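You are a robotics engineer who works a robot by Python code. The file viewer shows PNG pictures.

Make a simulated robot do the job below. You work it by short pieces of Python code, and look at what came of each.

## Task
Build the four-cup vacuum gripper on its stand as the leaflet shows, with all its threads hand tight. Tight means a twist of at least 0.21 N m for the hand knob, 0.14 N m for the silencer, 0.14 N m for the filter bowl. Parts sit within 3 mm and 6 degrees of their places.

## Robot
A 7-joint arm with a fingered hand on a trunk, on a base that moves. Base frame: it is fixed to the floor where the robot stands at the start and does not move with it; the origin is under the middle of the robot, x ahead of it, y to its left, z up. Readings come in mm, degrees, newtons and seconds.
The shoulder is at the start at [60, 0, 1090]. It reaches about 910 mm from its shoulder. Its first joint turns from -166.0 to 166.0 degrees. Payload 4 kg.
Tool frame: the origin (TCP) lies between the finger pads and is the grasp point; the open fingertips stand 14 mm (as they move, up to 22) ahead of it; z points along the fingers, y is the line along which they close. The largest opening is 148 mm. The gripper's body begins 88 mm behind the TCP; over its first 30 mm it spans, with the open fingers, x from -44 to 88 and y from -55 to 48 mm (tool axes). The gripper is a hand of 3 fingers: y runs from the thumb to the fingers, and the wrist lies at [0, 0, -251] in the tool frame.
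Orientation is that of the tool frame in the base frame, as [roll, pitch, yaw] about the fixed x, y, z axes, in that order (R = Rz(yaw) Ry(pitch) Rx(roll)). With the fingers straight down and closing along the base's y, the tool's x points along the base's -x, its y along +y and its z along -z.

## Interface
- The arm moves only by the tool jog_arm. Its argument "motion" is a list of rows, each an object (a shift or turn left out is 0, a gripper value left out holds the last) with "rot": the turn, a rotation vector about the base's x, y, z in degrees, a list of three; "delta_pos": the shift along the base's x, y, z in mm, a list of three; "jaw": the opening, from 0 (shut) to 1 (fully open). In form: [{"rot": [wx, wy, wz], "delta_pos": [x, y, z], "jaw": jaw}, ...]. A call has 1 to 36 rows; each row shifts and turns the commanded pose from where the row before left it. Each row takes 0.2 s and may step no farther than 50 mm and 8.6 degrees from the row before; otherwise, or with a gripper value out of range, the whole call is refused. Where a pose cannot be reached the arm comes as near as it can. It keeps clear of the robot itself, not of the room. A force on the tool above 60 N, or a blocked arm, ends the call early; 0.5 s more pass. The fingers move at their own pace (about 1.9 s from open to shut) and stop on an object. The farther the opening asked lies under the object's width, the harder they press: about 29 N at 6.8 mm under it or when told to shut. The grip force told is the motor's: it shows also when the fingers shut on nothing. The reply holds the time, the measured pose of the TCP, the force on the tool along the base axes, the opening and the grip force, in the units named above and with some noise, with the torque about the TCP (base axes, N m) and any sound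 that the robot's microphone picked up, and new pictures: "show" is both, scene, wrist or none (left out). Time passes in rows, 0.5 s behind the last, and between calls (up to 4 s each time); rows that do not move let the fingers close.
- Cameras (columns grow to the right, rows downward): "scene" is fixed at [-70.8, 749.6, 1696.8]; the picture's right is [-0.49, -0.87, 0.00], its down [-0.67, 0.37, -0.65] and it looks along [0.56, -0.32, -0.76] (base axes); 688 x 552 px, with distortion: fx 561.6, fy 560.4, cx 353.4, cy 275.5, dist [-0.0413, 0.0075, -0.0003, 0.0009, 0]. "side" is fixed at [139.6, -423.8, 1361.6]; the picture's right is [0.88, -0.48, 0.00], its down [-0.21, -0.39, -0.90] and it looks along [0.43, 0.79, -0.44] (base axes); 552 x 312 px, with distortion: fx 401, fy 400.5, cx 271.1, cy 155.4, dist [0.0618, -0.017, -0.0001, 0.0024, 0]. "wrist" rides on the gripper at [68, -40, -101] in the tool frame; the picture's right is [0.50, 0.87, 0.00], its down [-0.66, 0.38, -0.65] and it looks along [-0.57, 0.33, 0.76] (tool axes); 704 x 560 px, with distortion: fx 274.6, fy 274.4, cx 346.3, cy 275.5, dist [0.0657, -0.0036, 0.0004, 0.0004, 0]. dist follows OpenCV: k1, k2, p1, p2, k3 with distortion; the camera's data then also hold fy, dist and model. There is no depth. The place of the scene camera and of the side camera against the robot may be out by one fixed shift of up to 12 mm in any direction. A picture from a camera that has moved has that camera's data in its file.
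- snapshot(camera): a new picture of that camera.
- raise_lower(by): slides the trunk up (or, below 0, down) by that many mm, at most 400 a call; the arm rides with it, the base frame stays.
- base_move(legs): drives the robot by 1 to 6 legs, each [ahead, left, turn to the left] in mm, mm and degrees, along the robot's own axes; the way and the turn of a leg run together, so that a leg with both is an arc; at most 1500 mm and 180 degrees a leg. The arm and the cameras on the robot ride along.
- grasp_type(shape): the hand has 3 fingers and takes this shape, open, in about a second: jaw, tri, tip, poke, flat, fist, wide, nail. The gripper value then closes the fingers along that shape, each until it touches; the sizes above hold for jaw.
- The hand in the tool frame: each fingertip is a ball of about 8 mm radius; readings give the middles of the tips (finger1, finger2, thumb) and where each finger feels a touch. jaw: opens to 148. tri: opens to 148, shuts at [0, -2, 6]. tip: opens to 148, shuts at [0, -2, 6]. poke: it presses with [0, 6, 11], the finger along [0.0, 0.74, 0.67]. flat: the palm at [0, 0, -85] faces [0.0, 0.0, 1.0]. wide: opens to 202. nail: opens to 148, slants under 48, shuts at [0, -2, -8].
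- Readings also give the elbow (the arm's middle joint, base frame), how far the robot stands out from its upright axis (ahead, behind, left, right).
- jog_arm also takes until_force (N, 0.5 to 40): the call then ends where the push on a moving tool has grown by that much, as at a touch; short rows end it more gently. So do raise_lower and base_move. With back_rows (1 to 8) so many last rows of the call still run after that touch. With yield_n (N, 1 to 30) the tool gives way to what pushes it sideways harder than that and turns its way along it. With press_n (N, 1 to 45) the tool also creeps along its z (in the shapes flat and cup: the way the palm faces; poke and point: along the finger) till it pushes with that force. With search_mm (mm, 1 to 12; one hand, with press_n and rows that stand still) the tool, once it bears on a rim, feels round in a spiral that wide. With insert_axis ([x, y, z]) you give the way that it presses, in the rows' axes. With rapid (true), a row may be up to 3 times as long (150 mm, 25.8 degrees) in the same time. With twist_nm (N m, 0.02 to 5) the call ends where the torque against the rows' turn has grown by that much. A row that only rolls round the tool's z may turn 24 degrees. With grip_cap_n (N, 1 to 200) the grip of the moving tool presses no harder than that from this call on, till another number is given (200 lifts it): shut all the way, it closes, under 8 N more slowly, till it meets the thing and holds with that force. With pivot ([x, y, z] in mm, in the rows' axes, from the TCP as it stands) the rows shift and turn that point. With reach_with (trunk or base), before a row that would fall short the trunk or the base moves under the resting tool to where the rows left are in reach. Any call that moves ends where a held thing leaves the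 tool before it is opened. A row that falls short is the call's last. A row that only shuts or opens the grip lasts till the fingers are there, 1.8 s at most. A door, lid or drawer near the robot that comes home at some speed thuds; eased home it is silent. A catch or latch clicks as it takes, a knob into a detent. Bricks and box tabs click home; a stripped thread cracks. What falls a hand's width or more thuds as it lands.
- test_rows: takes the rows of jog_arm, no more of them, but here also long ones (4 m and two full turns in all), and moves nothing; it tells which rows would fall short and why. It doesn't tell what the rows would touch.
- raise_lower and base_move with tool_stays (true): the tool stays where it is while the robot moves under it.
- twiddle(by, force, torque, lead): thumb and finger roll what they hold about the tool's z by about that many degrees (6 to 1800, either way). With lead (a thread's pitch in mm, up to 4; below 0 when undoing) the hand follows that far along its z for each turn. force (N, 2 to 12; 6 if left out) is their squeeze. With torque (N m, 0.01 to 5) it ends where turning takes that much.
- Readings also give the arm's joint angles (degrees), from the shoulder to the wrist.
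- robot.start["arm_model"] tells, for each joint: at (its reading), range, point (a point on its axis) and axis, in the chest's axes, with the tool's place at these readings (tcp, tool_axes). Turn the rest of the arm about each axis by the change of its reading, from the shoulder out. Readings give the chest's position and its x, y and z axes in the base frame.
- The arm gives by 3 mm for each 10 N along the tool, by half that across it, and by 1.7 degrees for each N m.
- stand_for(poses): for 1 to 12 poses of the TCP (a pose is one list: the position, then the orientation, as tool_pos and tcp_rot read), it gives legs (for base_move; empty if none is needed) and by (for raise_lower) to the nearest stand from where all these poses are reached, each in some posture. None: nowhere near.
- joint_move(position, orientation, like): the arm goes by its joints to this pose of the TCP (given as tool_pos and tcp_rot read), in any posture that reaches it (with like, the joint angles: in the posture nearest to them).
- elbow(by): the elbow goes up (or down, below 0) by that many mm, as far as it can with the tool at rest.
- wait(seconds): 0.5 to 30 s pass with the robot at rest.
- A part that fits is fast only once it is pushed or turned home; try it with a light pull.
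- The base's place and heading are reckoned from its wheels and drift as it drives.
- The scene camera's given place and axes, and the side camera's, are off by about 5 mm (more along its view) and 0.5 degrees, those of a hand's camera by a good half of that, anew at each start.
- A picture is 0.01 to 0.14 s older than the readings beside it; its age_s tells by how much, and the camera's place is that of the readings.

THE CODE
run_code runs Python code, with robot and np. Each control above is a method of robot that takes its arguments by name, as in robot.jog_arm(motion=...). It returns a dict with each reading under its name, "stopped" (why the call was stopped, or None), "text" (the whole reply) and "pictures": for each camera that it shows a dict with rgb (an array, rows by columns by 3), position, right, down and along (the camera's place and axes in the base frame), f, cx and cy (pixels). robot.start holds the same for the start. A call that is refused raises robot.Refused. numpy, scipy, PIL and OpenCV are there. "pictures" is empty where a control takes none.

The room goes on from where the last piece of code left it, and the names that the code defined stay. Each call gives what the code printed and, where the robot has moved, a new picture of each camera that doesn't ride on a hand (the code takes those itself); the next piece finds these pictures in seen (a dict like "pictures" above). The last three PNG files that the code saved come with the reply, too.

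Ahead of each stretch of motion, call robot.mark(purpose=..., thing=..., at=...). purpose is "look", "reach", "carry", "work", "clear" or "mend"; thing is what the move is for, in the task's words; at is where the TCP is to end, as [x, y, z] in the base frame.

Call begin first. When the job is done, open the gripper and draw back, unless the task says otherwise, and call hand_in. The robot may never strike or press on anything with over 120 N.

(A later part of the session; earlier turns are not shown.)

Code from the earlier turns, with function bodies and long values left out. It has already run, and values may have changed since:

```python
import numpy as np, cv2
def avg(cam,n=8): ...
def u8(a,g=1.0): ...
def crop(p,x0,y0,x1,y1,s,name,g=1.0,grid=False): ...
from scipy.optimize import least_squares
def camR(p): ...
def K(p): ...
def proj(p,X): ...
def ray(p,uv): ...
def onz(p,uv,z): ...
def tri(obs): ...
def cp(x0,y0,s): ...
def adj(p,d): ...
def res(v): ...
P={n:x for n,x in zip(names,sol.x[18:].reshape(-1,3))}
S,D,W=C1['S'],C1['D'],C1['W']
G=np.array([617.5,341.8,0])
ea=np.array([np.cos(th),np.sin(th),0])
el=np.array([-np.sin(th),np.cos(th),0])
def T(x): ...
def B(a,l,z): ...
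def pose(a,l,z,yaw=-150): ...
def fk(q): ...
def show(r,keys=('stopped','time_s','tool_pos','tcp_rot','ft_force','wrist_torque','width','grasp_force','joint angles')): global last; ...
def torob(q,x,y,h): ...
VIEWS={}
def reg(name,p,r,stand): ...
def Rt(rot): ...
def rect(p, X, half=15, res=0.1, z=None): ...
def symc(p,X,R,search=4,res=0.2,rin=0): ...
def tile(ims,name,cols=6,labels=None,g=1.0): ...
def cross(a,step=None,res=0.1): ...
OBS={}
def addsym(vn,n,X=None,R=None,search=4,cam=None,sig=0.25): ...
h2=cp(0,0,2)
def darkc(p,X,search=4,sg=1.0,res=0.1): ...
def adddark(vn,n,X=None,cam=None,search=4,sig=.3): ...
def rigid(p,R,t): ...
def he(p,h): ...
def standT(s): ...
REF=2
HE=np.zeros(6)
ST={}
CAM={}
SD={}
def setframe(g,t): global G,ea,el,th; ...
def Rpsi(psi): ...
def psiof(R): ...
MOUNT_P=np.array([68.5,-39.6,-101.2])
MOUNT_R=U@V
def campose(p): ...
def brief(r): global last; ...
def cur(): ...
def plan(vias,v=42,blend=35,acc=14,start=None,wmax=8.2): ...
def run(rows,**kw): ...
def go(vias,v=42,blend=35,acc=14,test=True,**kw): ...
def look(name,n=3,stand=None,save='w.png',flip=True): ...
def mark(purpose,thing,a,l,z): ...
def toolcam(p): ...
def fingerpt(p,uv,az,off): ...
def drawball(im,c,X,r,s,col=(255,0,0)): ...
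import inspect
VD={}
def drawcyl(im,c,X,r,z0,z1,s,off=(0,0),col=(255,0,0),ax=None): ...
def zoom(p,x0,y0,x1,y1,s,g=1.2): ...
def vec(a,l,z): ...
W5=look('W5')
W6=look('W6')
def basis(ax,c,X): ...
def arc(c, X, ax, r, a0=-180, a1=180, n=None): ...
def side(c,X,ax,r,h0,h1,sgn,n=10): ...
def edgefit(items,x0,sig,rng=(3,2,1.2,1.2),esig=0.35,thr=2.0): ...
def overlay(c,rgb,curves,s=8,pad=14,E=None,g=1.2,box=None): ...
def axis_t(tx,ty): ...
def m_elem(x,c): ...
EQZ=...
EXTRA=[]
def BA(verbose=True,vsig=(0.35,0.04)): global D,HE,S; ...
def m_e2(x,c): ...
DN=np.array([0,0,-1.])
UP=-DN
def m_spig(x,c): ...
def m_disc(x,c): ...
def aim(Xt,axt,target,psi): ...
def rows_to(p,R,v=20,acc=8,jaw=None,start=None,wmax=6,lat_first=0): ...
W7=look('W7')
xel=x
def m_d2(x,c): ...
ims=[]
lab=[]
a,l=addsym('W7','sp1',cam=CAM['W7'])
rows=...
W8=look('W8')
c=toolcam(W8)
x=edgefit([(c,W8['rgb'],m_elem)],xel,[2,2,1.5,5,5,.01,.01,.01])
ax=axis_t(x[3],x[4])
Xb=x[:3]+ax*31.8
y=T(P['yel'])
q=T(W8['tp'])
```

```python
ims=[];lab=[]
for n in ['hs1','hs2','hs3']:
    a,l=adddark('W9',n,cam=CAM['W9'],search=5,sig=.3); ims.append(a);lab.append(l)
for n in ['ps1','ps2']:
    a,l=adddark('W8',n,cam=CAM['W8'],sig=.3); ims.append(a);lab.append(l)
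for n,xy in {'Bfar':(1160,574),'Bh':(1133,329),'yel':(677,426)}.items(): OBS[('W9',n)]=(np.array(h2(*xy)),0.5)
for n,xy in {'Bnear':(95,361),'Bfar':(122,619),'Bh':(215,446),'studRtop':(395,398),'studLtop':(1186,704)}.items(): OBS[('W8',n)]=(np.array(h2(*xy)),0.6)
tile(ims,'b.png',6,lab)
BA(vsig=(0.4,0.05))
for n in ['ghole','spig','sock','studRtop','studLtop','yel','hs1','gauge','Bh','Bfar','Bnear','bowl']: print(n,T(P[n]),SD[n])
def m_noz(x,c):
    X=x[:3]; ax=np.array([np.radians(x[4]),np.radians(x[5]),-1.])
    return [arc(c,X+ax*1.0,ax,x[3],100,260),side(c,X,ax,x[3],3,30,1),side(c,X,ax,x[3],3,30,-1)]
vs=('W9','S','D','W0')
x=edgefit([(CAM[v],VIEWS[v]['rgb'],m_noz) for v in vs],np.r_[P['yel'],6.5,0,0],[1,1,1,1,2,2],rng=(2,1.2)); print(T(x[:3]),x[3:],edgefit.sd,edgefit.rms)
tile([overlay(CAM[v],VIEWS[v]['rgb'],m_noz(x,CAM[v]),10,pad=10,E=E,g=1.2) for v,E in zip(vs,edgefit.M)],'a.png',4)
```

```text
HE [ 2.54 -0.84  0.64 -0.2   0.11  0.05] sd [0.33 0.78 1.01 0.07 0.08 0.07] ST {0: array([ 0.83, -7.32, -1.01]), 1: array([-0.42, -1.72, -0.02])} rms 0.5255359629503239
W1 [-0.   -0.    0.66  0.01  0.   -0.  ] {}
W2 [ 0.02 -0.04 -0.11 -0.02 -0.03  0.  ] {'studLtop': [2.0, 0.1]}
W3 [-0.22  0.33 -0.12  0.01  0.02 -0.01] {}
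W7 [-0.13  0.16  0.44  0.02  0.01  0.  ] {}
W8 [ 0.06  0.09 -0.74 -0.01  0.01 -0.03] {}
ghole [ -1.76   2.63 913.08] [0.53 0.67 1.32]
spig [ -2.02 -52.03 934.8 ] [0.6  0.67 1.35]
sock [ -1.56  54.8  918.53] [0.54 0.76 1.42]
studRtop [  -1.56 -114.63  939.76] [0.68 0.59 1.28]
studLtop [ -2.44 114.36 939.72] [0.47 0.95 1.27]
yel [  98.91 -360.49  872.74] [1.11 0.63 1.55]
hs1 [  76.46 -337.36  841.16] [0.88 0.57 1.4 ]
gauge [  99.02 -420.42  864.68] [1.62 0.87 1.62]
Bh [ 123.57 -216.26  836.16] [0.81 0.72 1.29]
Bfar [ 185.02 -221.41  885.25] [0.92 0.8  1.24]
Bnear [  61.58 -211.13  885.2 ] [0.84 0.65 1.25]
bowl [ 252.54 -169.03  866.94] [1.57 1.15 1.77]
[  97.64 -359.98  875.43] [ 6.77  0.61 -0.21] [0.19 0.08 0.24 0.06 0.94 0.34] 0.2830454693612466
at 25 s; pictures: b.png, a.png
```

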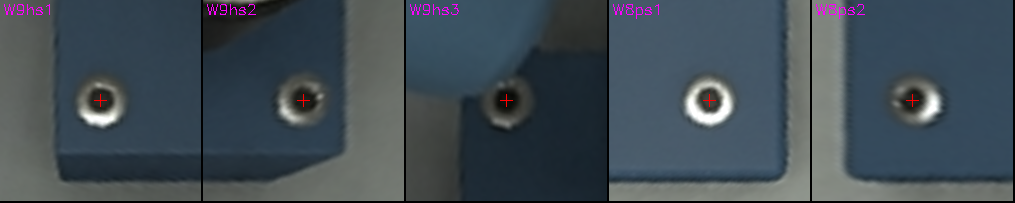

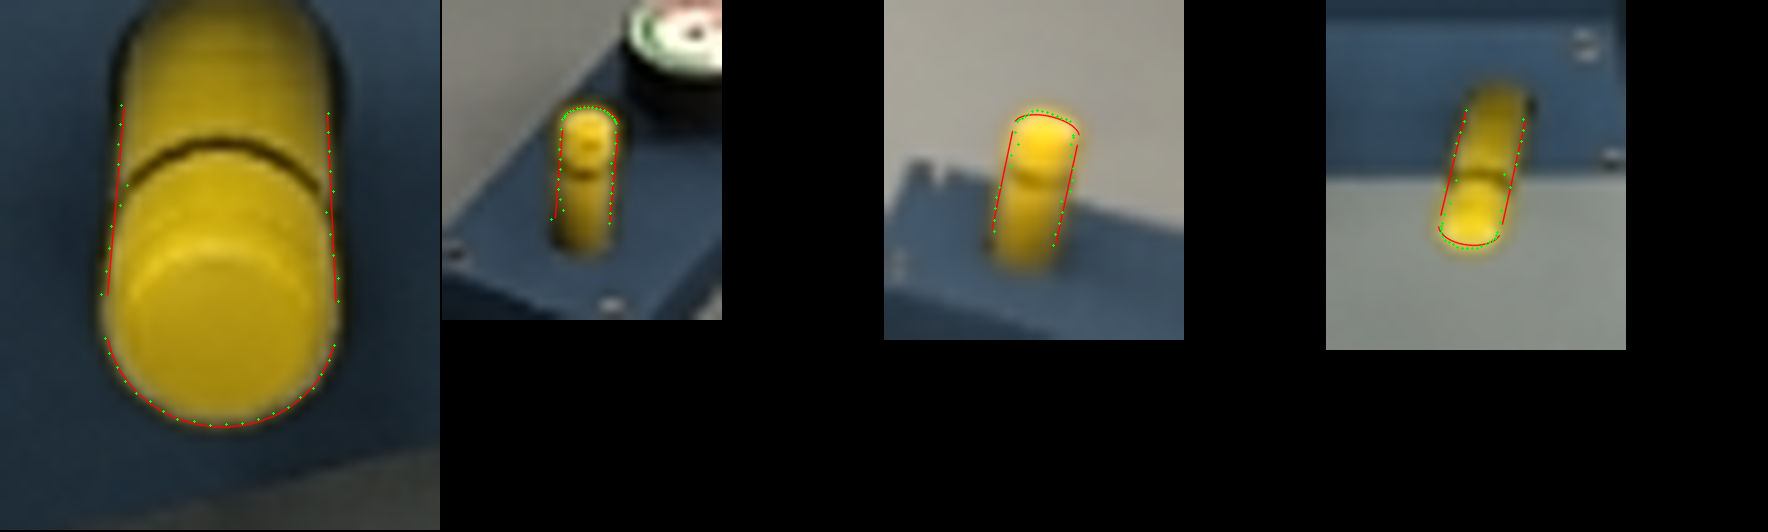

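```python
def circum(t):
    t=np.array(t); A=np.c_[2*t[:,:2],np.ones(3)]; c=np.linalg.solve(A,(t[:,:2]**2).sum(1)); return np.r_[c[:2],t[:,2].mean()],np.sqrt(c[2]+c[0]**2+c[1]**2)
dd=[]
for p,uv in ((W5,h2(676,541)),(W6,h2(670,536)),(W7,h2(670,536)),(W8,h2(671,536))):
    c=toolcam(p); x=edgefit([(c,p['rgb'],m_elem)],np.r_[onz(c,uv,-4.5),0,2,10.97,4.6,31.8],[2,2,1,5,5,.01,.01,.01])
    cc,rr=circum(p['tips']); ax=axis_t(x[3],x[4]); g=x[:3]+ax*(cc[2]-x[2]); dd.append(cc-g); print(x[:5],cc,rr,cc-g)
dd=np.mean(dd,0); print(dd,toolcam(W6)['position'])
CAMXY=toolcam(W6)['position'][:2]+dd[:2]
# as a tool-frame observation: a point 1 mm in front of the lens pins the lens's x,y
src_=inspect.getsource if False else None
HEPRIOR=[lambda h:((MOUNT_P+MOUNT_R.T@h[:3])[:2]-CAMXY)/0.45]
_BAcode='''
def BA(verbose=True,vsig=(0.4,0.05)):
    global HE,S,D
    vs=sorted({v for v,n in OBS}); cnt={}
    for v,n in OBS: cnt[n]=cnt.get(n,0)+1
    eq=[[n for n in g if n in cnt] for g in EQZ]
    ns=[n for n in cnt if cnt[n]>1 or any(n in g and len(g)>1 for g in eq)]; sts=sorted({VIEWS[v]['stand'] for v in vs}-{-1,REF})
    iv={v:6+3*len(sts)+6*i for i,v in enumerate(vs)}; o=6+3*len(sts)+6*len(vs); ip={n:o+3*i for i,n in enumerate(ns)}
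    byv={v:[(n,)+OBS[(v,n)] for n in ns if (v,n) in OBS] for v in vs}
    def cam(x,v):
        p=VIEWS[v]
        if p['stand']>=0:
            p=he(p,x[:6])
            if p['stand']!=REF: k=6+3*sts.index(p['stand']); p=rigid(p,*standT(x[k:k+3]))
        return adj(p,x[iv[v]:iv[v]+6])
    cache={}
    def f(x):
        r=[x[:3]/2.5,x[3:6]/.3]+[h(x[:6]) for h in HEPRIOR]
        for i in range(len(sts)): r.append(x[6+3*i:9+3*i]/[20,20,2])
        for g in eq:
            if len(g)>1: z=np.array([x[ip[n]+2] for n in g]); r.append((z-z.mean())/.15)
        for e_ in EXTRA: r.append(np.atleast_1d(e_(lambda n:x[ip[n]:ip[n]+3])))
        for v in vs:
            r.append(x[iv[v]:iv[v]+6]/(np.array([20,20,10,.5,.5,1.5]) if VIEWS[v]['stand']<0 else np.repeat(vsig,3)))
            if byv[v]:
                X=np.array([x[ip[n]:ip[n]+3] for n,_,_ in byv[v]]); key=(v,x[:6+3*len(sts)].tobytes(),x[iv[v]:iv[v]+6].tobytes(),X.tobytes())
                if key not in cache: cache[key]=((proj(cam(x,v),X)-np.array([u for _,u,_ in byv[v]]))/np.array([s for _,_,s in byv[v]])[:,None]).ravel()
                r.append(cache[key])
        return np.concatenate(r)
    x0=np.r_[HE,np.concatenate([ST.get(s,np.zeros(3)) for s in sts]),np.concatenate([VD.get(v,np.zeros(6)) for v in vs]),np.concatenate([P[n] for n in ns])]
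    s=least_squares(f,x0,x_scale='jac',max_nfev=8); s=least_squares(f,s.x,loss='soft_l1',f_scale=1.5,x_scale='jac',max_nfev=8)
    x=s.x; HE=x[:6].copy(); CAM.update({v:cam(x,v) for v in vs}); S,D=CAM['S'],CAM['D']
    for v in vs: VD[v]=x[iv[v]:iv[v]+6].copy()
    for i,k in enumerate(sts): ST[k]=x[6+3*i:9+3*i].copy()
    sd=np.sqrt(np.diag(np.linalg.pinv(s.jac.T@s.jac)))
    for n in ns: P[n]=x[ip[n]:ip[n]+3].copy(); SD[n]=sd[ip[n]:ip[n]+3]
    print('HE',HE,'sd',sd[:6],'ST',ST,'rms',np.std(s.fun))
    if verbose:
        for v in vs:
            bad={n:np.round(proj(CAM[v],P[n])[0]-u,1).tolist() for n,u,sg in byv[v] if np.abs(proj(CAM[v],P[n])[0]-u).max()>2*sg}
            if bad or (VIEWS[v]['stand']>=0 and np.abs(VD[v][:3]).max()>.6): print(v,VD[v],bad)
'''
exec(_BAcode)
del OBS[('W2','studLtop')]
BA()
for n in ['ghole','spig','sock','studRtop','studLtop','yel']: print(n,T(P[n]),SD[n])
vs=('W9','S','D','W0')
x=edgefit([(CAM[v],VIEWS[v]['rgb'],m_noz) for v in vs],np.r_[P['yel']+[-1,0,2],6.8,0,0],[1,1,1,1,.5,.5],rng=(2,1.2)); print(T(x[:3]),x[3:]); NOZ=x
GC=np.array([0,-1.5,0.])
def grasp_pose(X,z,psi): 
    R=Rpsi(psi); return np.r_[X[:2],z]-R@GC,R
p,R=grasp_pose(NOZ,NOZ[2]-7+5.5,-45)
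run(rows_to(p,R,v=20,acc=8,jaw=26,lat_first=.6))
W10=look('W10')
print('target',T(p))
```

```text
[-1.34 -0.93 -4.89 -0.1   0.73] [ 0.56 -1.63  4.8 ] 15.691322011087177 [ 1.92 -0.83  0.  ]
[-0.92 -2.36 -4.85 -1.05  2.53] [-0.4  -2.47  5.27] 15.628852331050238 [ 0.71 -0.55  0.01]
[-0.92 -2.56 -4.77 -0.48  2.04] [ 0.23 -2.14  5.3 ] 15.973487922564976 [1.24 0.06 0.01]
[ 1.14 -3.11 -7.55  2.66  1.66] [ 0.23 -1.68  4.93] 15.72125184820515 [-1.49  1.07  0.02]
[ 0.6  -0.06  0.01] [  69.96  -37.51 -100.17]
HE [ 2.78 -0.53 -0.55 -0.21  0.1   0.06] sd [0.42 1.56 1.82 0.07 0.09 0.07] ST {0: array([ 1.12, -7.15, -1.01]), 1: array([-0.39, -1.64, -0.03])} rms 0.5104333612520788
W1 [-0.   -0.    0.62  0.01  0.   -0.  ] {}
W8 [ 0.08  0.1  -0.67 -0.01  0.   -0.03] {}
ghole [ -2.28   2.56 914.38] [0.54 0.55 2.45]
spig [ -2.58 -52.03 936.1 ] [0.57 0.57 2.47]
sock [ -2.08  54.7  919.82] [0.58 0.64 2.51]
studRtop [  -2.12 -114.59  940.99] [0.61 0.52 2.43]
studLtop [ -2.96 114.37 940.94] [0.56 0.9  2.43]
yel [  98.3  -360.22  874.08] [0.93 0.71 2.59]
[  97.07 -359.71  876.78] [ 6.75  0.16 -0.24]
t=26.7 T=[  97.87 -360.64  877.2 ] psi=-44.8 tilt=[-0.21 -0.21] F=[-0.58 -0.02  0.  ] M=[-0.01, 0.01, 0.02] w=27.1 g=0.0 q=[24.0, 57.9, -34.9, 82.5, 37.8, 51.6, -114.3] trunk=4.0  ["joints allow a turn about the tool's z of: [300.0, -120.0]"]
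W10 camTCP [  97.42 -359.28  876.18] psi -44.71 tilt [-0.17 -0.3 ] tips [[17.8, 11.4, 5.1], [-17.9, 9.5, 6.1], [0.4, -21.1, 6.4]]
target [  98.13 -358.65  875.28]
at 27 s; pictures: scene, side, w.png
```

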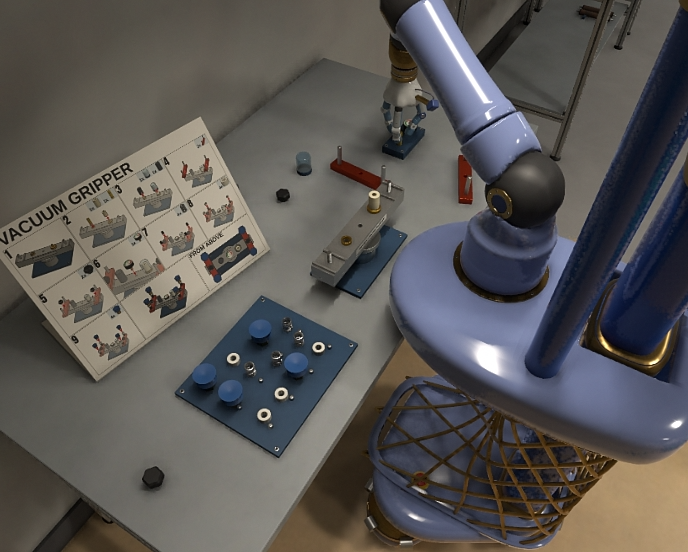

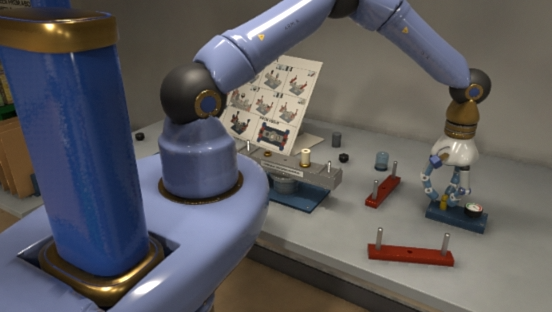

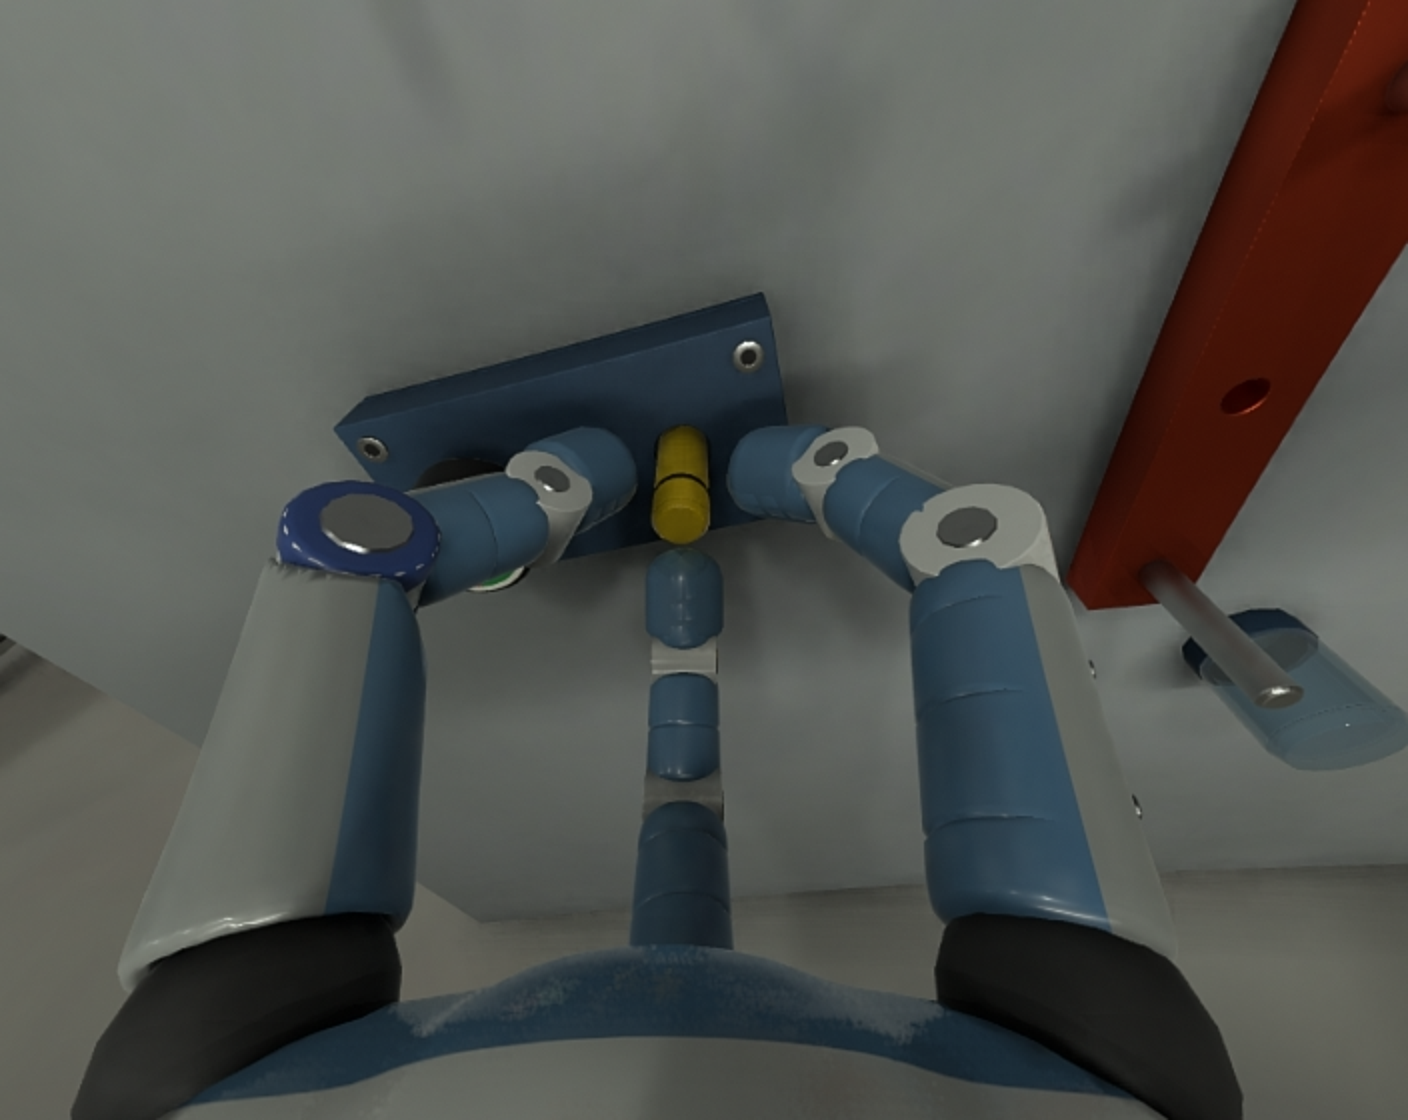

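```python
CAMXY=np.array([71.25,-37.95])
HEPRIOR[:]=[lambda h:((MOUNT_P+MOUNT_R.T@h[:3])-np.r_[CAMXY,-100.2])/[.45,.45,1.0]]
for n in ['hs1','hs2']: adddark('W10',n,cam=CAM['W10'],search=3,sig=.3)
for n,xy in {'Bfar':(1280,698),'Bh':(1246,396)}.items(): OBS[('W10',n)]=(np.array(h2(*xy)),0.5)
BA()
def m_noz2(x,c):
    X=x[:3]; ax=np.array([np.radians(x[4]),np.radians(x[5]),-1.])
    return [arc(c,X+ax*1.0,ax,x[3],100,260),side(c,X,ax,x[3],3,30,1),side(c,X,ax,x[3],3,30,-1)]
vs=('W9','W10','S','D')
x=edgefit([(CAM[v],VIEWS[v]['rgb'],m_noz2) for v in vs],np.r_[P['yel']+[-1,0,2],6.8,0,0],[1,1,1,1,.5,.5],rng=(2,1.2)); print(T(x[:3]),x[3:]); NOZ=x
def truepose(v):
    p=VIEWS[v]; c=CAM[v]; tc=toolcam(p); R=camR(c).T@camR(tc); return c['position']-R@tc['position'],R
tp,R=truepose('W10'); print('nozzle top in tool',R.T@(NOZ[:3]-tp))
p,_=grasp_pose(NOZ,NOZ[2]-7+5,-45); d=p-tp; print(d)
run([{'delta_pos':d.tolist(),'jaw':22/148},{'jaw':0.0},{},{}],grip_cap_n=12)
W11=look('W11')
```

```text
HE [ 2.79 -1.56 -0.25 -0.21  0.09  0.08] sd [0.43 0.68 0.76 0.07 0.08 0.07] ST {0: array([ 1.54, -6.76, -1.  ]), 1: array([-0.34, -1.56, -0.03])} rms 0.5062919200671182
W3 [-0.25  0.27 -0.12  0.01  0.02 -0.01] {'ts4': [0.6, 0.1]}
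[  96.51 -359.47  875.23] [ 6.88  0.1  -0.21]
nozzle top in tool [ 0.67 -0.55  1.05]
[-0.37  1.09 -3.05]
t=28.4 T=[  98.57 -358.52  873.5 ] psi=-44.8 tilt=[-0.14 -0.28] F=[-0.46 -0.21 -0.4 ] M=[0.02, -0.01, 0.02] w=11.9 g=11.6 q=[23.9, 58.1, -34.7, 82.6, 37.9, 51.1, -114.3] trunk=4.0  ['mean force: [0.16, 0.01, -0.21]', 'touch: [[6.6, 3.1, 4.6], [-6.1, 2.9, 5.5], [-0.9, -7.0, 4.9]]', "joints allow a turn about the tool's z of: [300.0, -120.0]"]
W11 camTCP [  97.53 -359.4   873.2 ] psi -44.77 tilt [-0.17 -0.34] tips [[11.4, 6.1, 4.8], [-10.9, 5.5, 5.1], [0.2, -11.6, 4.8]]
at 28 s; pictures: scene, side, w.png
```

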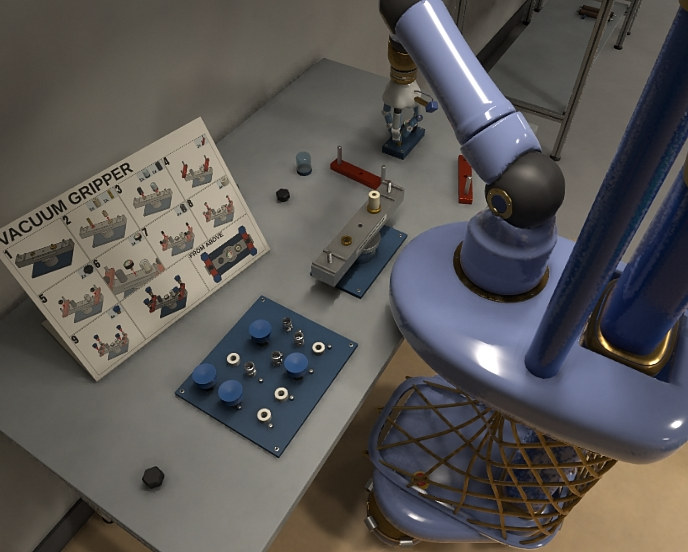

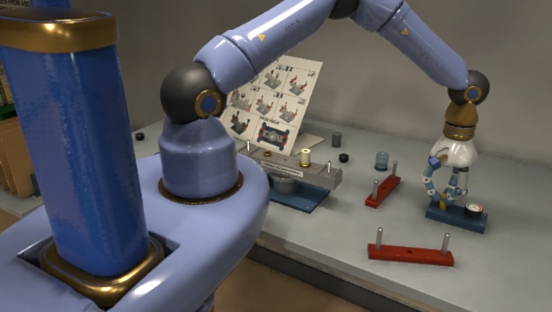

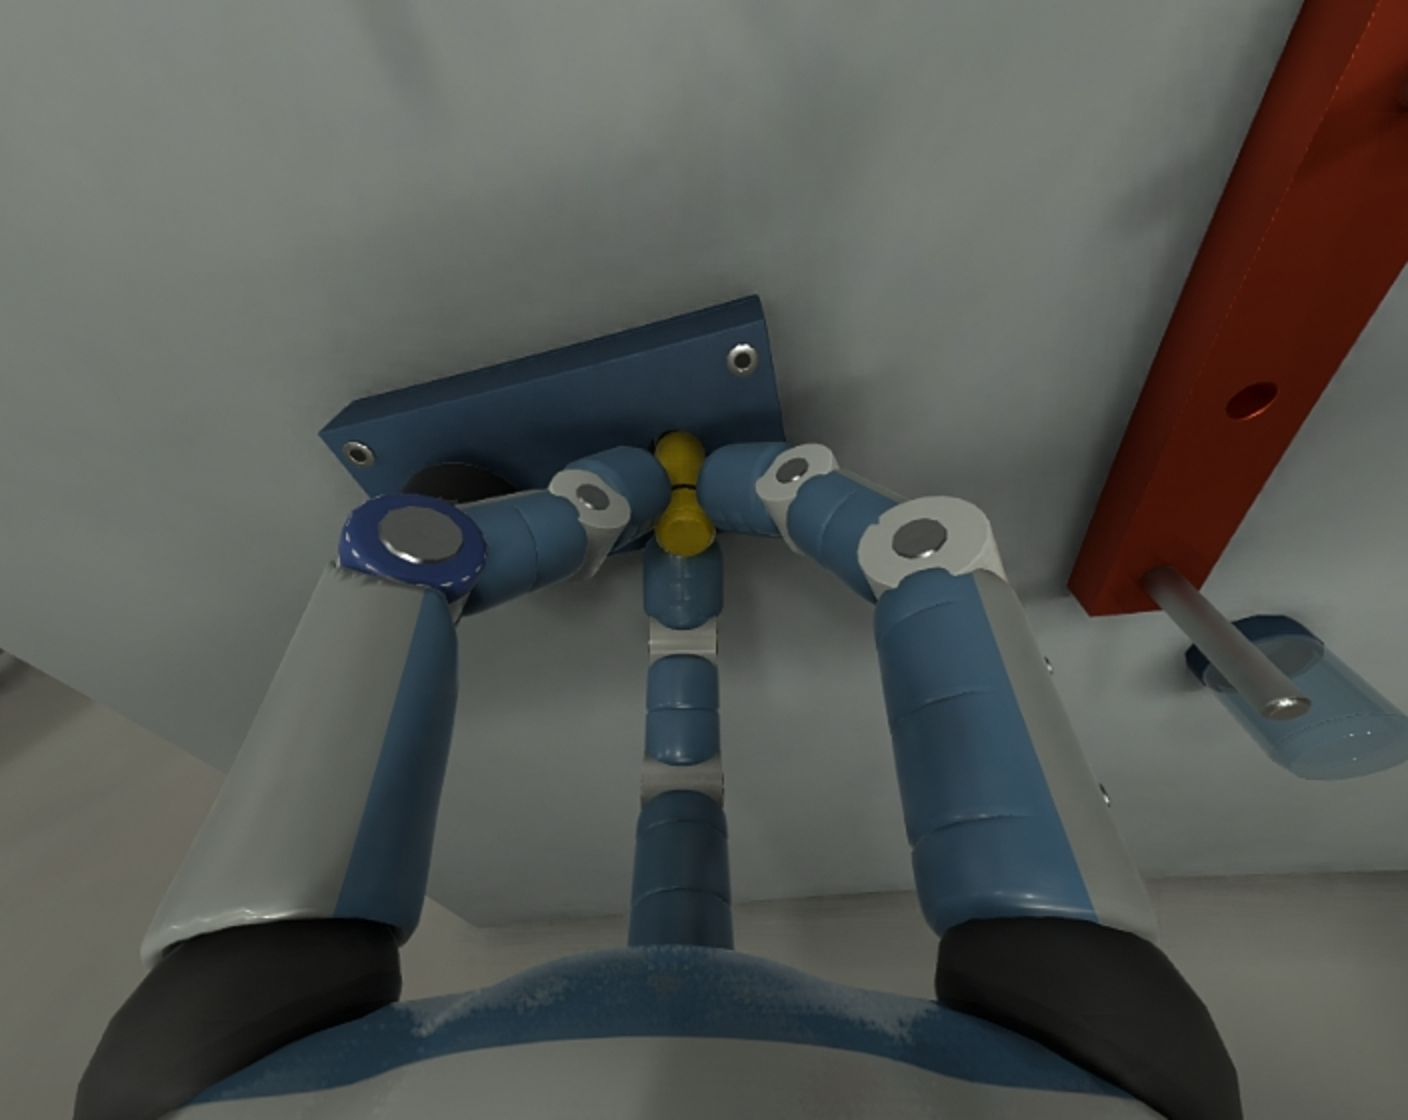

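```python
q=T(W11['tp']); s=T(P['sock'])
mark('carry','yellow nozzle',s[0],s[1],930)
go([(q[0],q[1],940,-45),(70,-200,1020,-25),(20,10,1022,0),(s[0],s[1],995,5)],blend=[35,60,30],acc=10)
W12=look('W12')
```

```text
t=32.1 T=[ -0.86  54.59 993.5 ] psi=4.6 tilt=[-0.01  0.1 ] F=[-0.01 -0.22 -1.  ] M=[0.0, 0.0, 0.01] w=11.9 g=11.8 q=[-31.8, 6.0, -27.8, 138.4, 4.9, 36.4, -93.3] trunk=4.0  ['touch: [[6.4, 3.3, 5.0], [-6.3, 3.0, 5.0], [-0.1, -6.8, 5.4]]', "joints allow a turn about the tool's z of: [330.0, -80.0]"]
W12 camTCP [ -1.1   54.26 993.37] psi 4.59 tilt [-0.11  0.13] tips [[11.4, 6.1, 4.8], [-10.9, 5.5, 5.1], [0.2, -11.6, 4.8]]
at 32 s; pictures: scene, side, w.png
```

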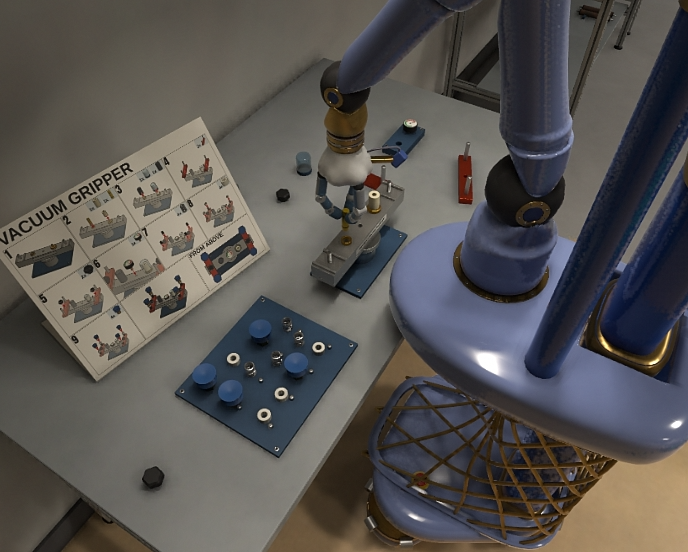

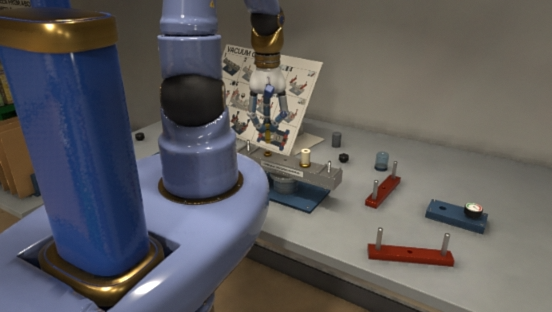

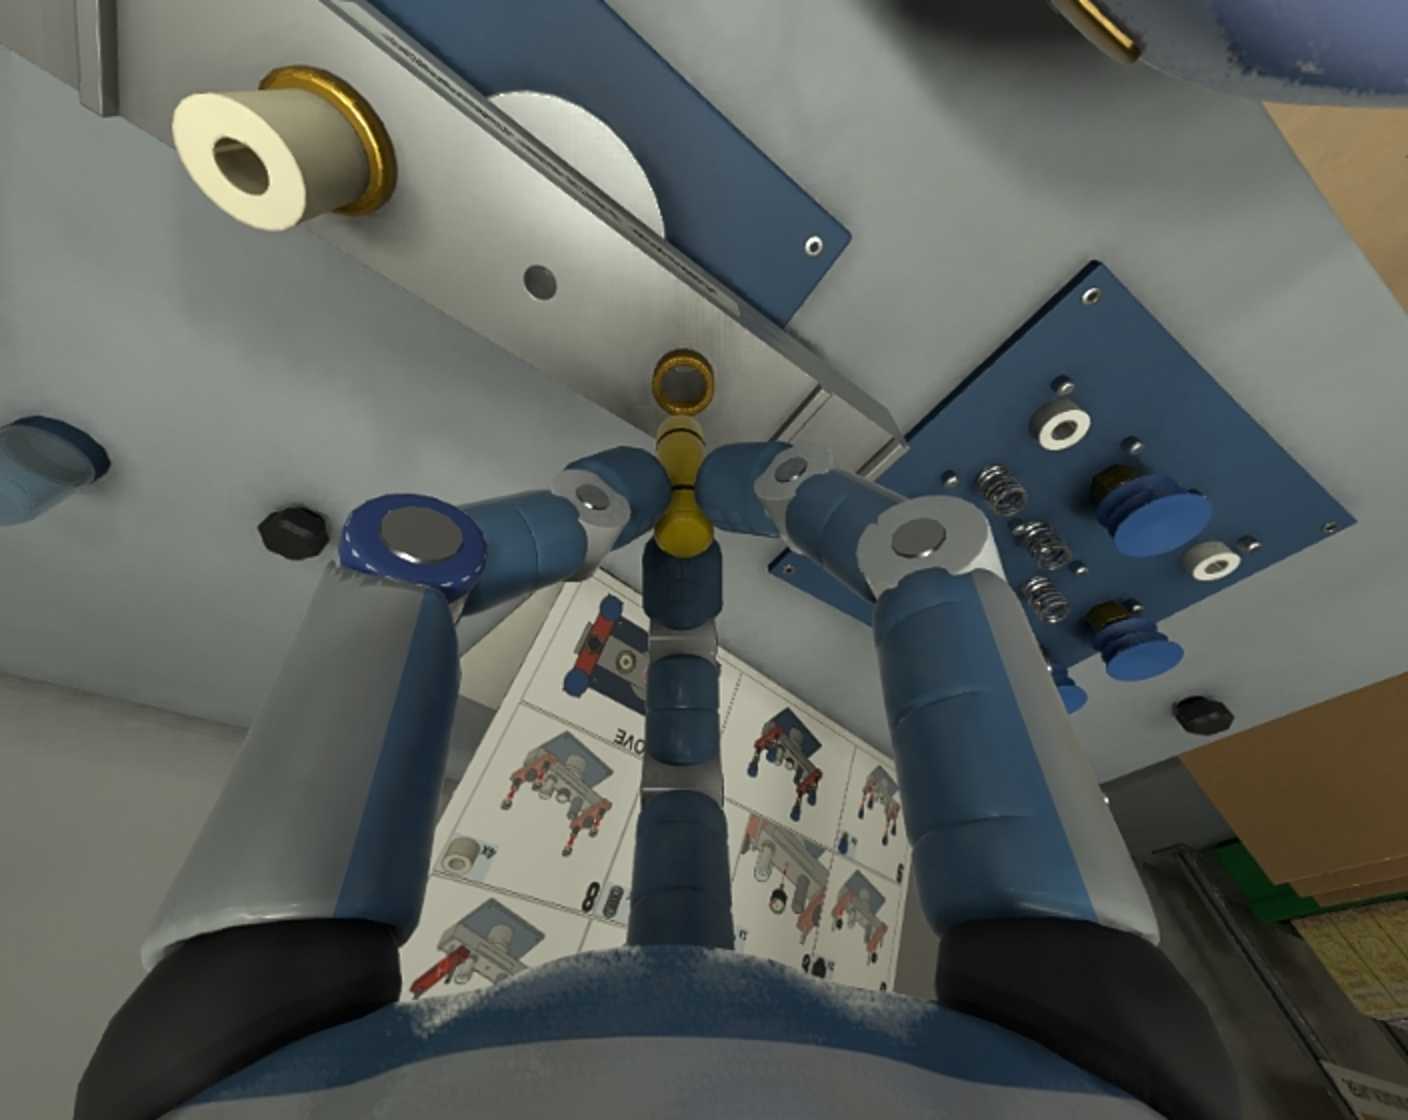

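```python
def autoobs(v,dark=(),sym=(),save='b.png'):
    ims=[];lab=[]
    for n in dark:
        a,l=adddark(v,n,cam=CAM[v],search=3,sig=.3); ims.append(a);lab.append(l)
    for n in sym:
        a,l=addsym(v,n,cam=CAM[v],search=3); ims.append(a);lab.append(l)
    if save: tile(ims,save,8,lab)
autoobs('W12',['ps2','ts1','ts2','ts3'],['ghole','sp1','sp2'])
BA()
def room(n=3):
    s=dict(S); s['rgb']=avg('scene',n)['rgb']; d=dict(D); d['rgb']=avg('side',n)['rgb']; return s,d
s12,d12=room()
def m_sock(x,c):
    return [arc(c,x[:3],UP,x[3],100,260),arc(c,x[:3],UP,x[4]),arc(c,np.r_[x[:2],P['ghole'][2]+.3],UP,x[3],-70,70)]
vs=('W12','W1','W2')
y=edgefit([(CAM[v],VIEWS[v]['rgb'],m_sock) for v in vs],np.r_[P['sock'],10.5,7.5],[1,1,1,1,1],rng=(2,1.2)); print('sock',T(y[:3]),y[3:],edgefit.sd,edgefit.rms); SOCK=y
ims=[overlay(CAM[v],VIEWS[v]['rgb'],m_sock(y,CAM[v]),10,pad=5,E=E,g=1.0) for v,E in zip(vs,edgefit.M)]
tile(ims,'b.png',4)
tp,R=truepose('W12')
X=tp+R@np.array([0.2,0.3,-2.2])
cur_=lambda c:[arc(c,X,UP,6.9),arc(c,X+DN*52,UP,6.9,-90,90)]
tile([overlay(c,im,cur_(c),12,pad=10) for c,im in ((CAM['W12'],W12['rgb']),(s12,s12['rgb']),(d12,d12['rgb']))],'a.png')
```

```text
HE [ 2.84 -1.59 -0.21 -0.21  0.09  0.07] sd [0.43 0.68 0.75 0.07 0.08 0.06] ST {0: array([ 1.89, -6.71, -1.02]), 1: array([-0.21, -1.75, -0.  ])} rms 0.6121031747586078
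S [15.68 -6.72 -2.58 -0.16  0.33 -1.15] {'studLtop': [0.8, -0.1], 'sp2': [-2.0, 0.1]}
W1 [-0.   -0.    0.61  0.02  0.01 -0.  ] {}
W12 [-0.26  0.54 -0.25  0.   -0.01 -0.03] {'sp2': [-0.0, -0.6]}
W3 [-0.25  0.24 -0.15  0.01  0.02 -0.01] {'ts4': [0.6, 0.1]}
W7 [-0.06  0.14  0.64  0.03  0.01  0.01] {}
sock [ -2.53  53.94 919.65] [10.52  7.73] [0.04 0.07 0.22 0.05 0.04] 0.317133754762049
at 32 s; pictures: b.png, a.png
```

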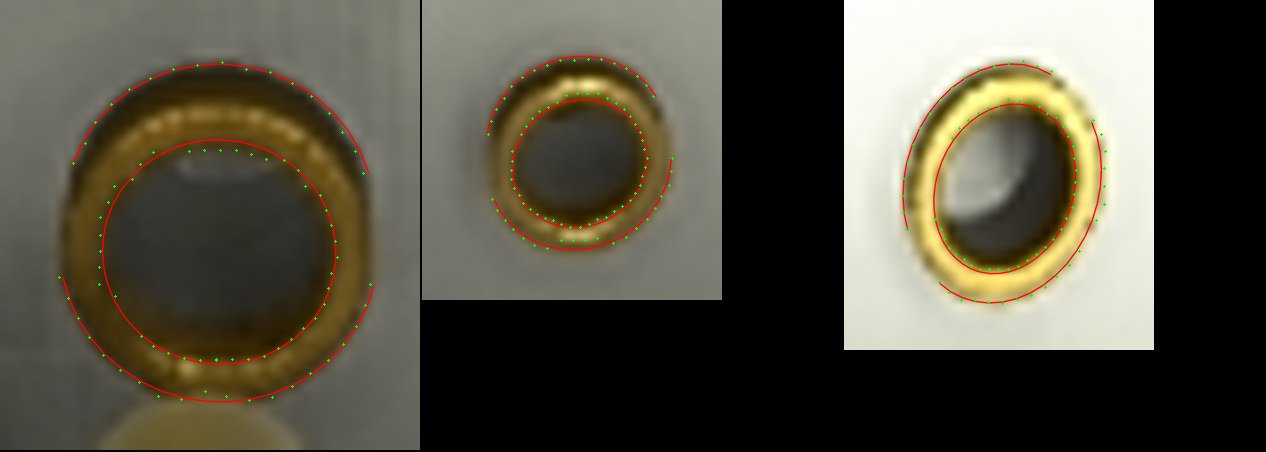

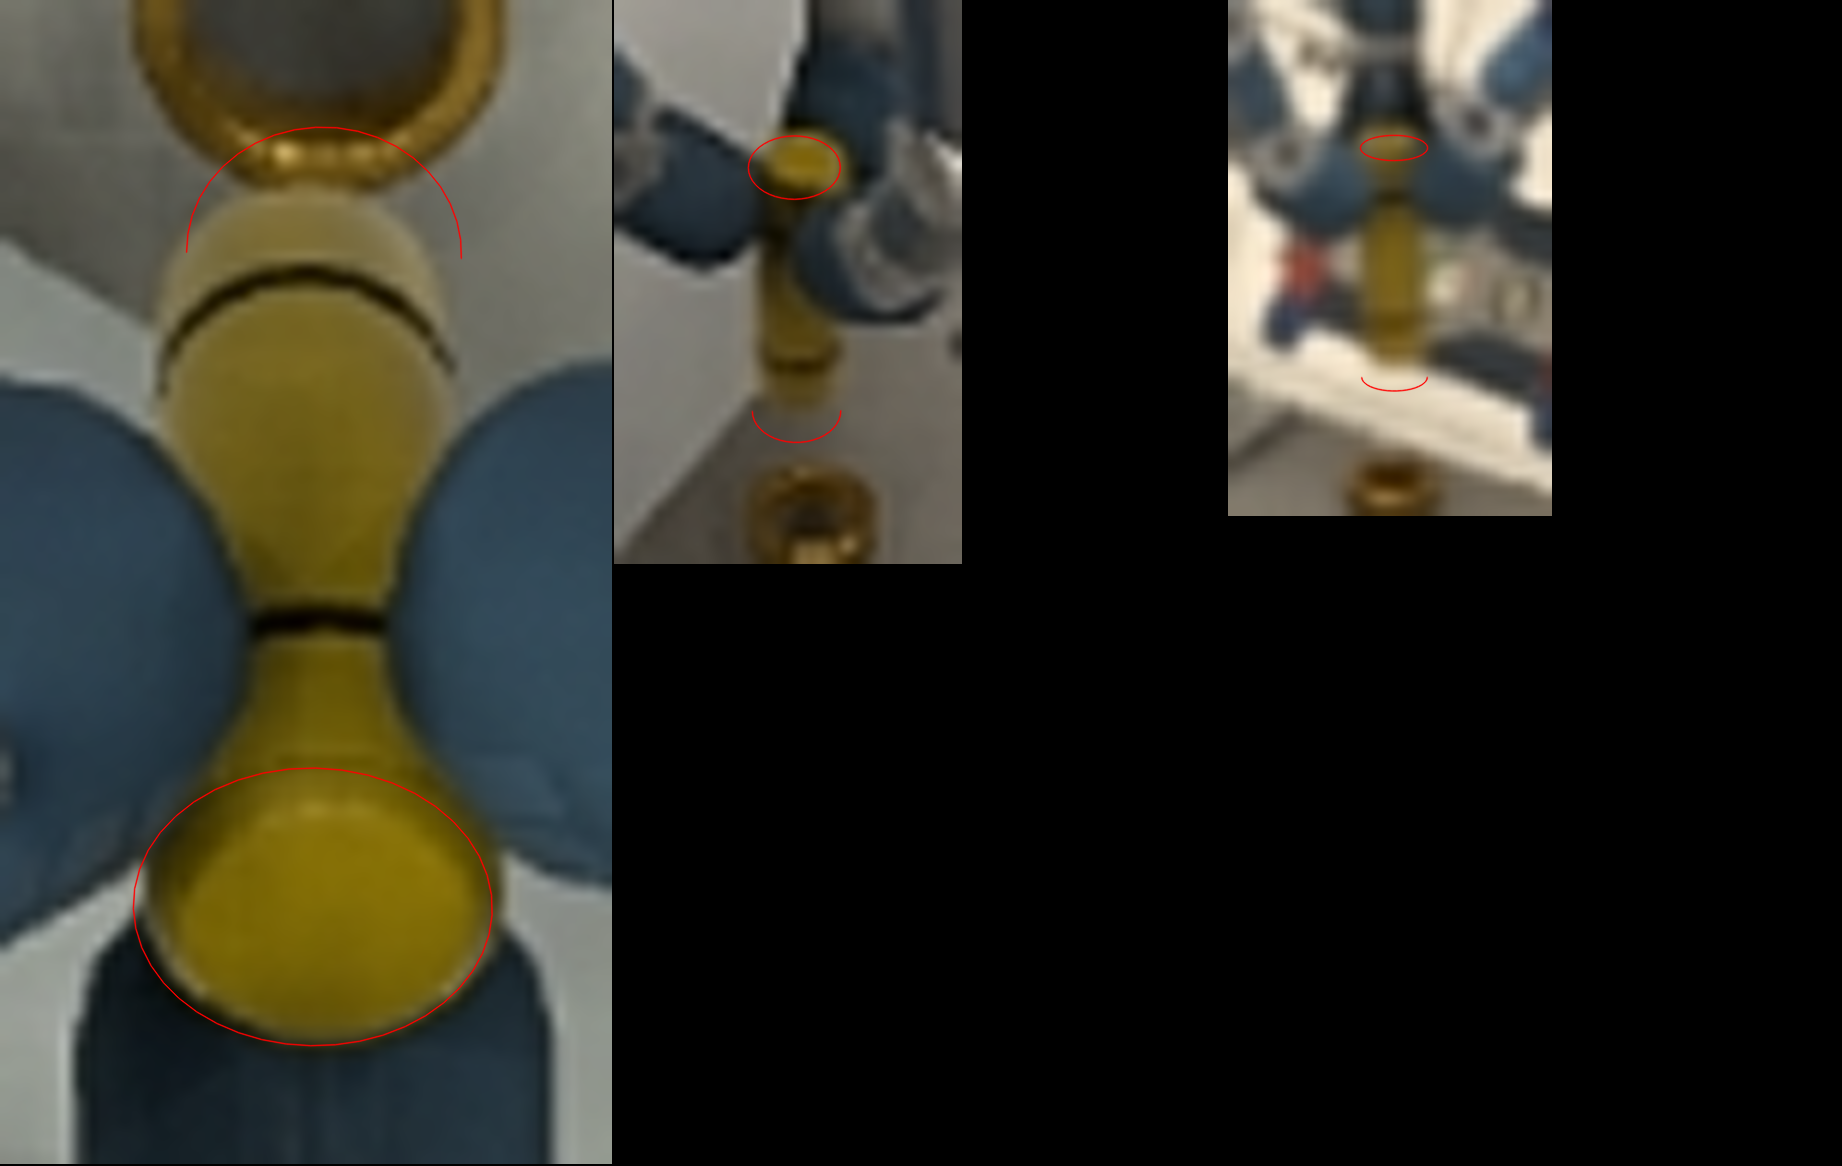

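```python
def axw(ta,tl): 
    a=DN+np.radians(ta)*ea+np.radians(tl)*el; return a/np.linalg.norm(a)
def m_nw(x,c):
    X=x[:3]; ax=axw(x[3],x[4]); L=x[5]
    return [arc(c,X+ax*.8,ax,6.85,100,260),arc(c,X+ax*(L-.8),ax,6.85,-75,75),side(c,X,ax,6.9,L-16,L-2,1,6),side(c,X,ax,6.9,L-16,L-2,-1,6)]
def m_ns(x,c):
    X=x[:3]+x[6]*c['right']+x[7]*c['down']; ax=axw(x[3],x[4]); L=x[5]
    return [arc(c,X+ax*.8,ax,6.85,130,260),arc(c,X+ax*(L-.8),ax,6.85,-75,75),side(c,X,ax,6.9,L-10,L-2,1,6),side(c,X,ax,6.9,L-10,L-2,-1,6)]
def m_nd(x,c):
    X=x[:3]+x[8]*c['right']+x[9]*c['down']; ax=axw(x[3],x[4]); L=x[5]
    return [arc(c,X+ax*(L-.8),ax,6.85,-75,75),side(c,X,ax,6.9,20,L-2,1,8),side(c,X,ax,6.9,20,L-2,-1,8)]
its=[(CAM['W12'],W12['rgb'],m_nw),(s12,s12['rgb'],m_ns),(d12,d12['rgb'],m_nd)]
x=edgefit(its,np.r_[X+CAM['W12']['right']*.5,0.8,-1.4,46,0,0,0,0],[.6,.6,.5,2,2,2,.6,.6,.6,.6],rng=(2,1.2,1.2))
print(T(x[:3]),x[3:],edgefit.sd,edgefit.rms); bot=x[:3]+axw(x[3],x[4])*x[5]; print('bottom',T(bot),'top tool',R.T@(x[:3]-tp))
tile([overlay(c,im,f(x,c),12,pad=6,E=E) for (c,im,f),E in zip(its,edgefit.M)],'a.png')
NX=x
tile([cross(rect(CAM[v],P[n],20,.15)) for v in ('W12','S') for n in ('sp1','sp2','sp3')],'b.png')
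```

```text
[ -1.82  55.35 996.22] [ 1.31 -1.49 47.69  0.65 -0.6  -0.44 -0.12] [0.2  0.36 0.43 0.33 0.24 0.37 0.37 0.38 0.26 0.42] 0.2793911044941746
bottom [ -0.73  54.12 948.56] top tool [ 0.74  0.6  -3.09]
at 32 s; pictures: a.png, b.png
```

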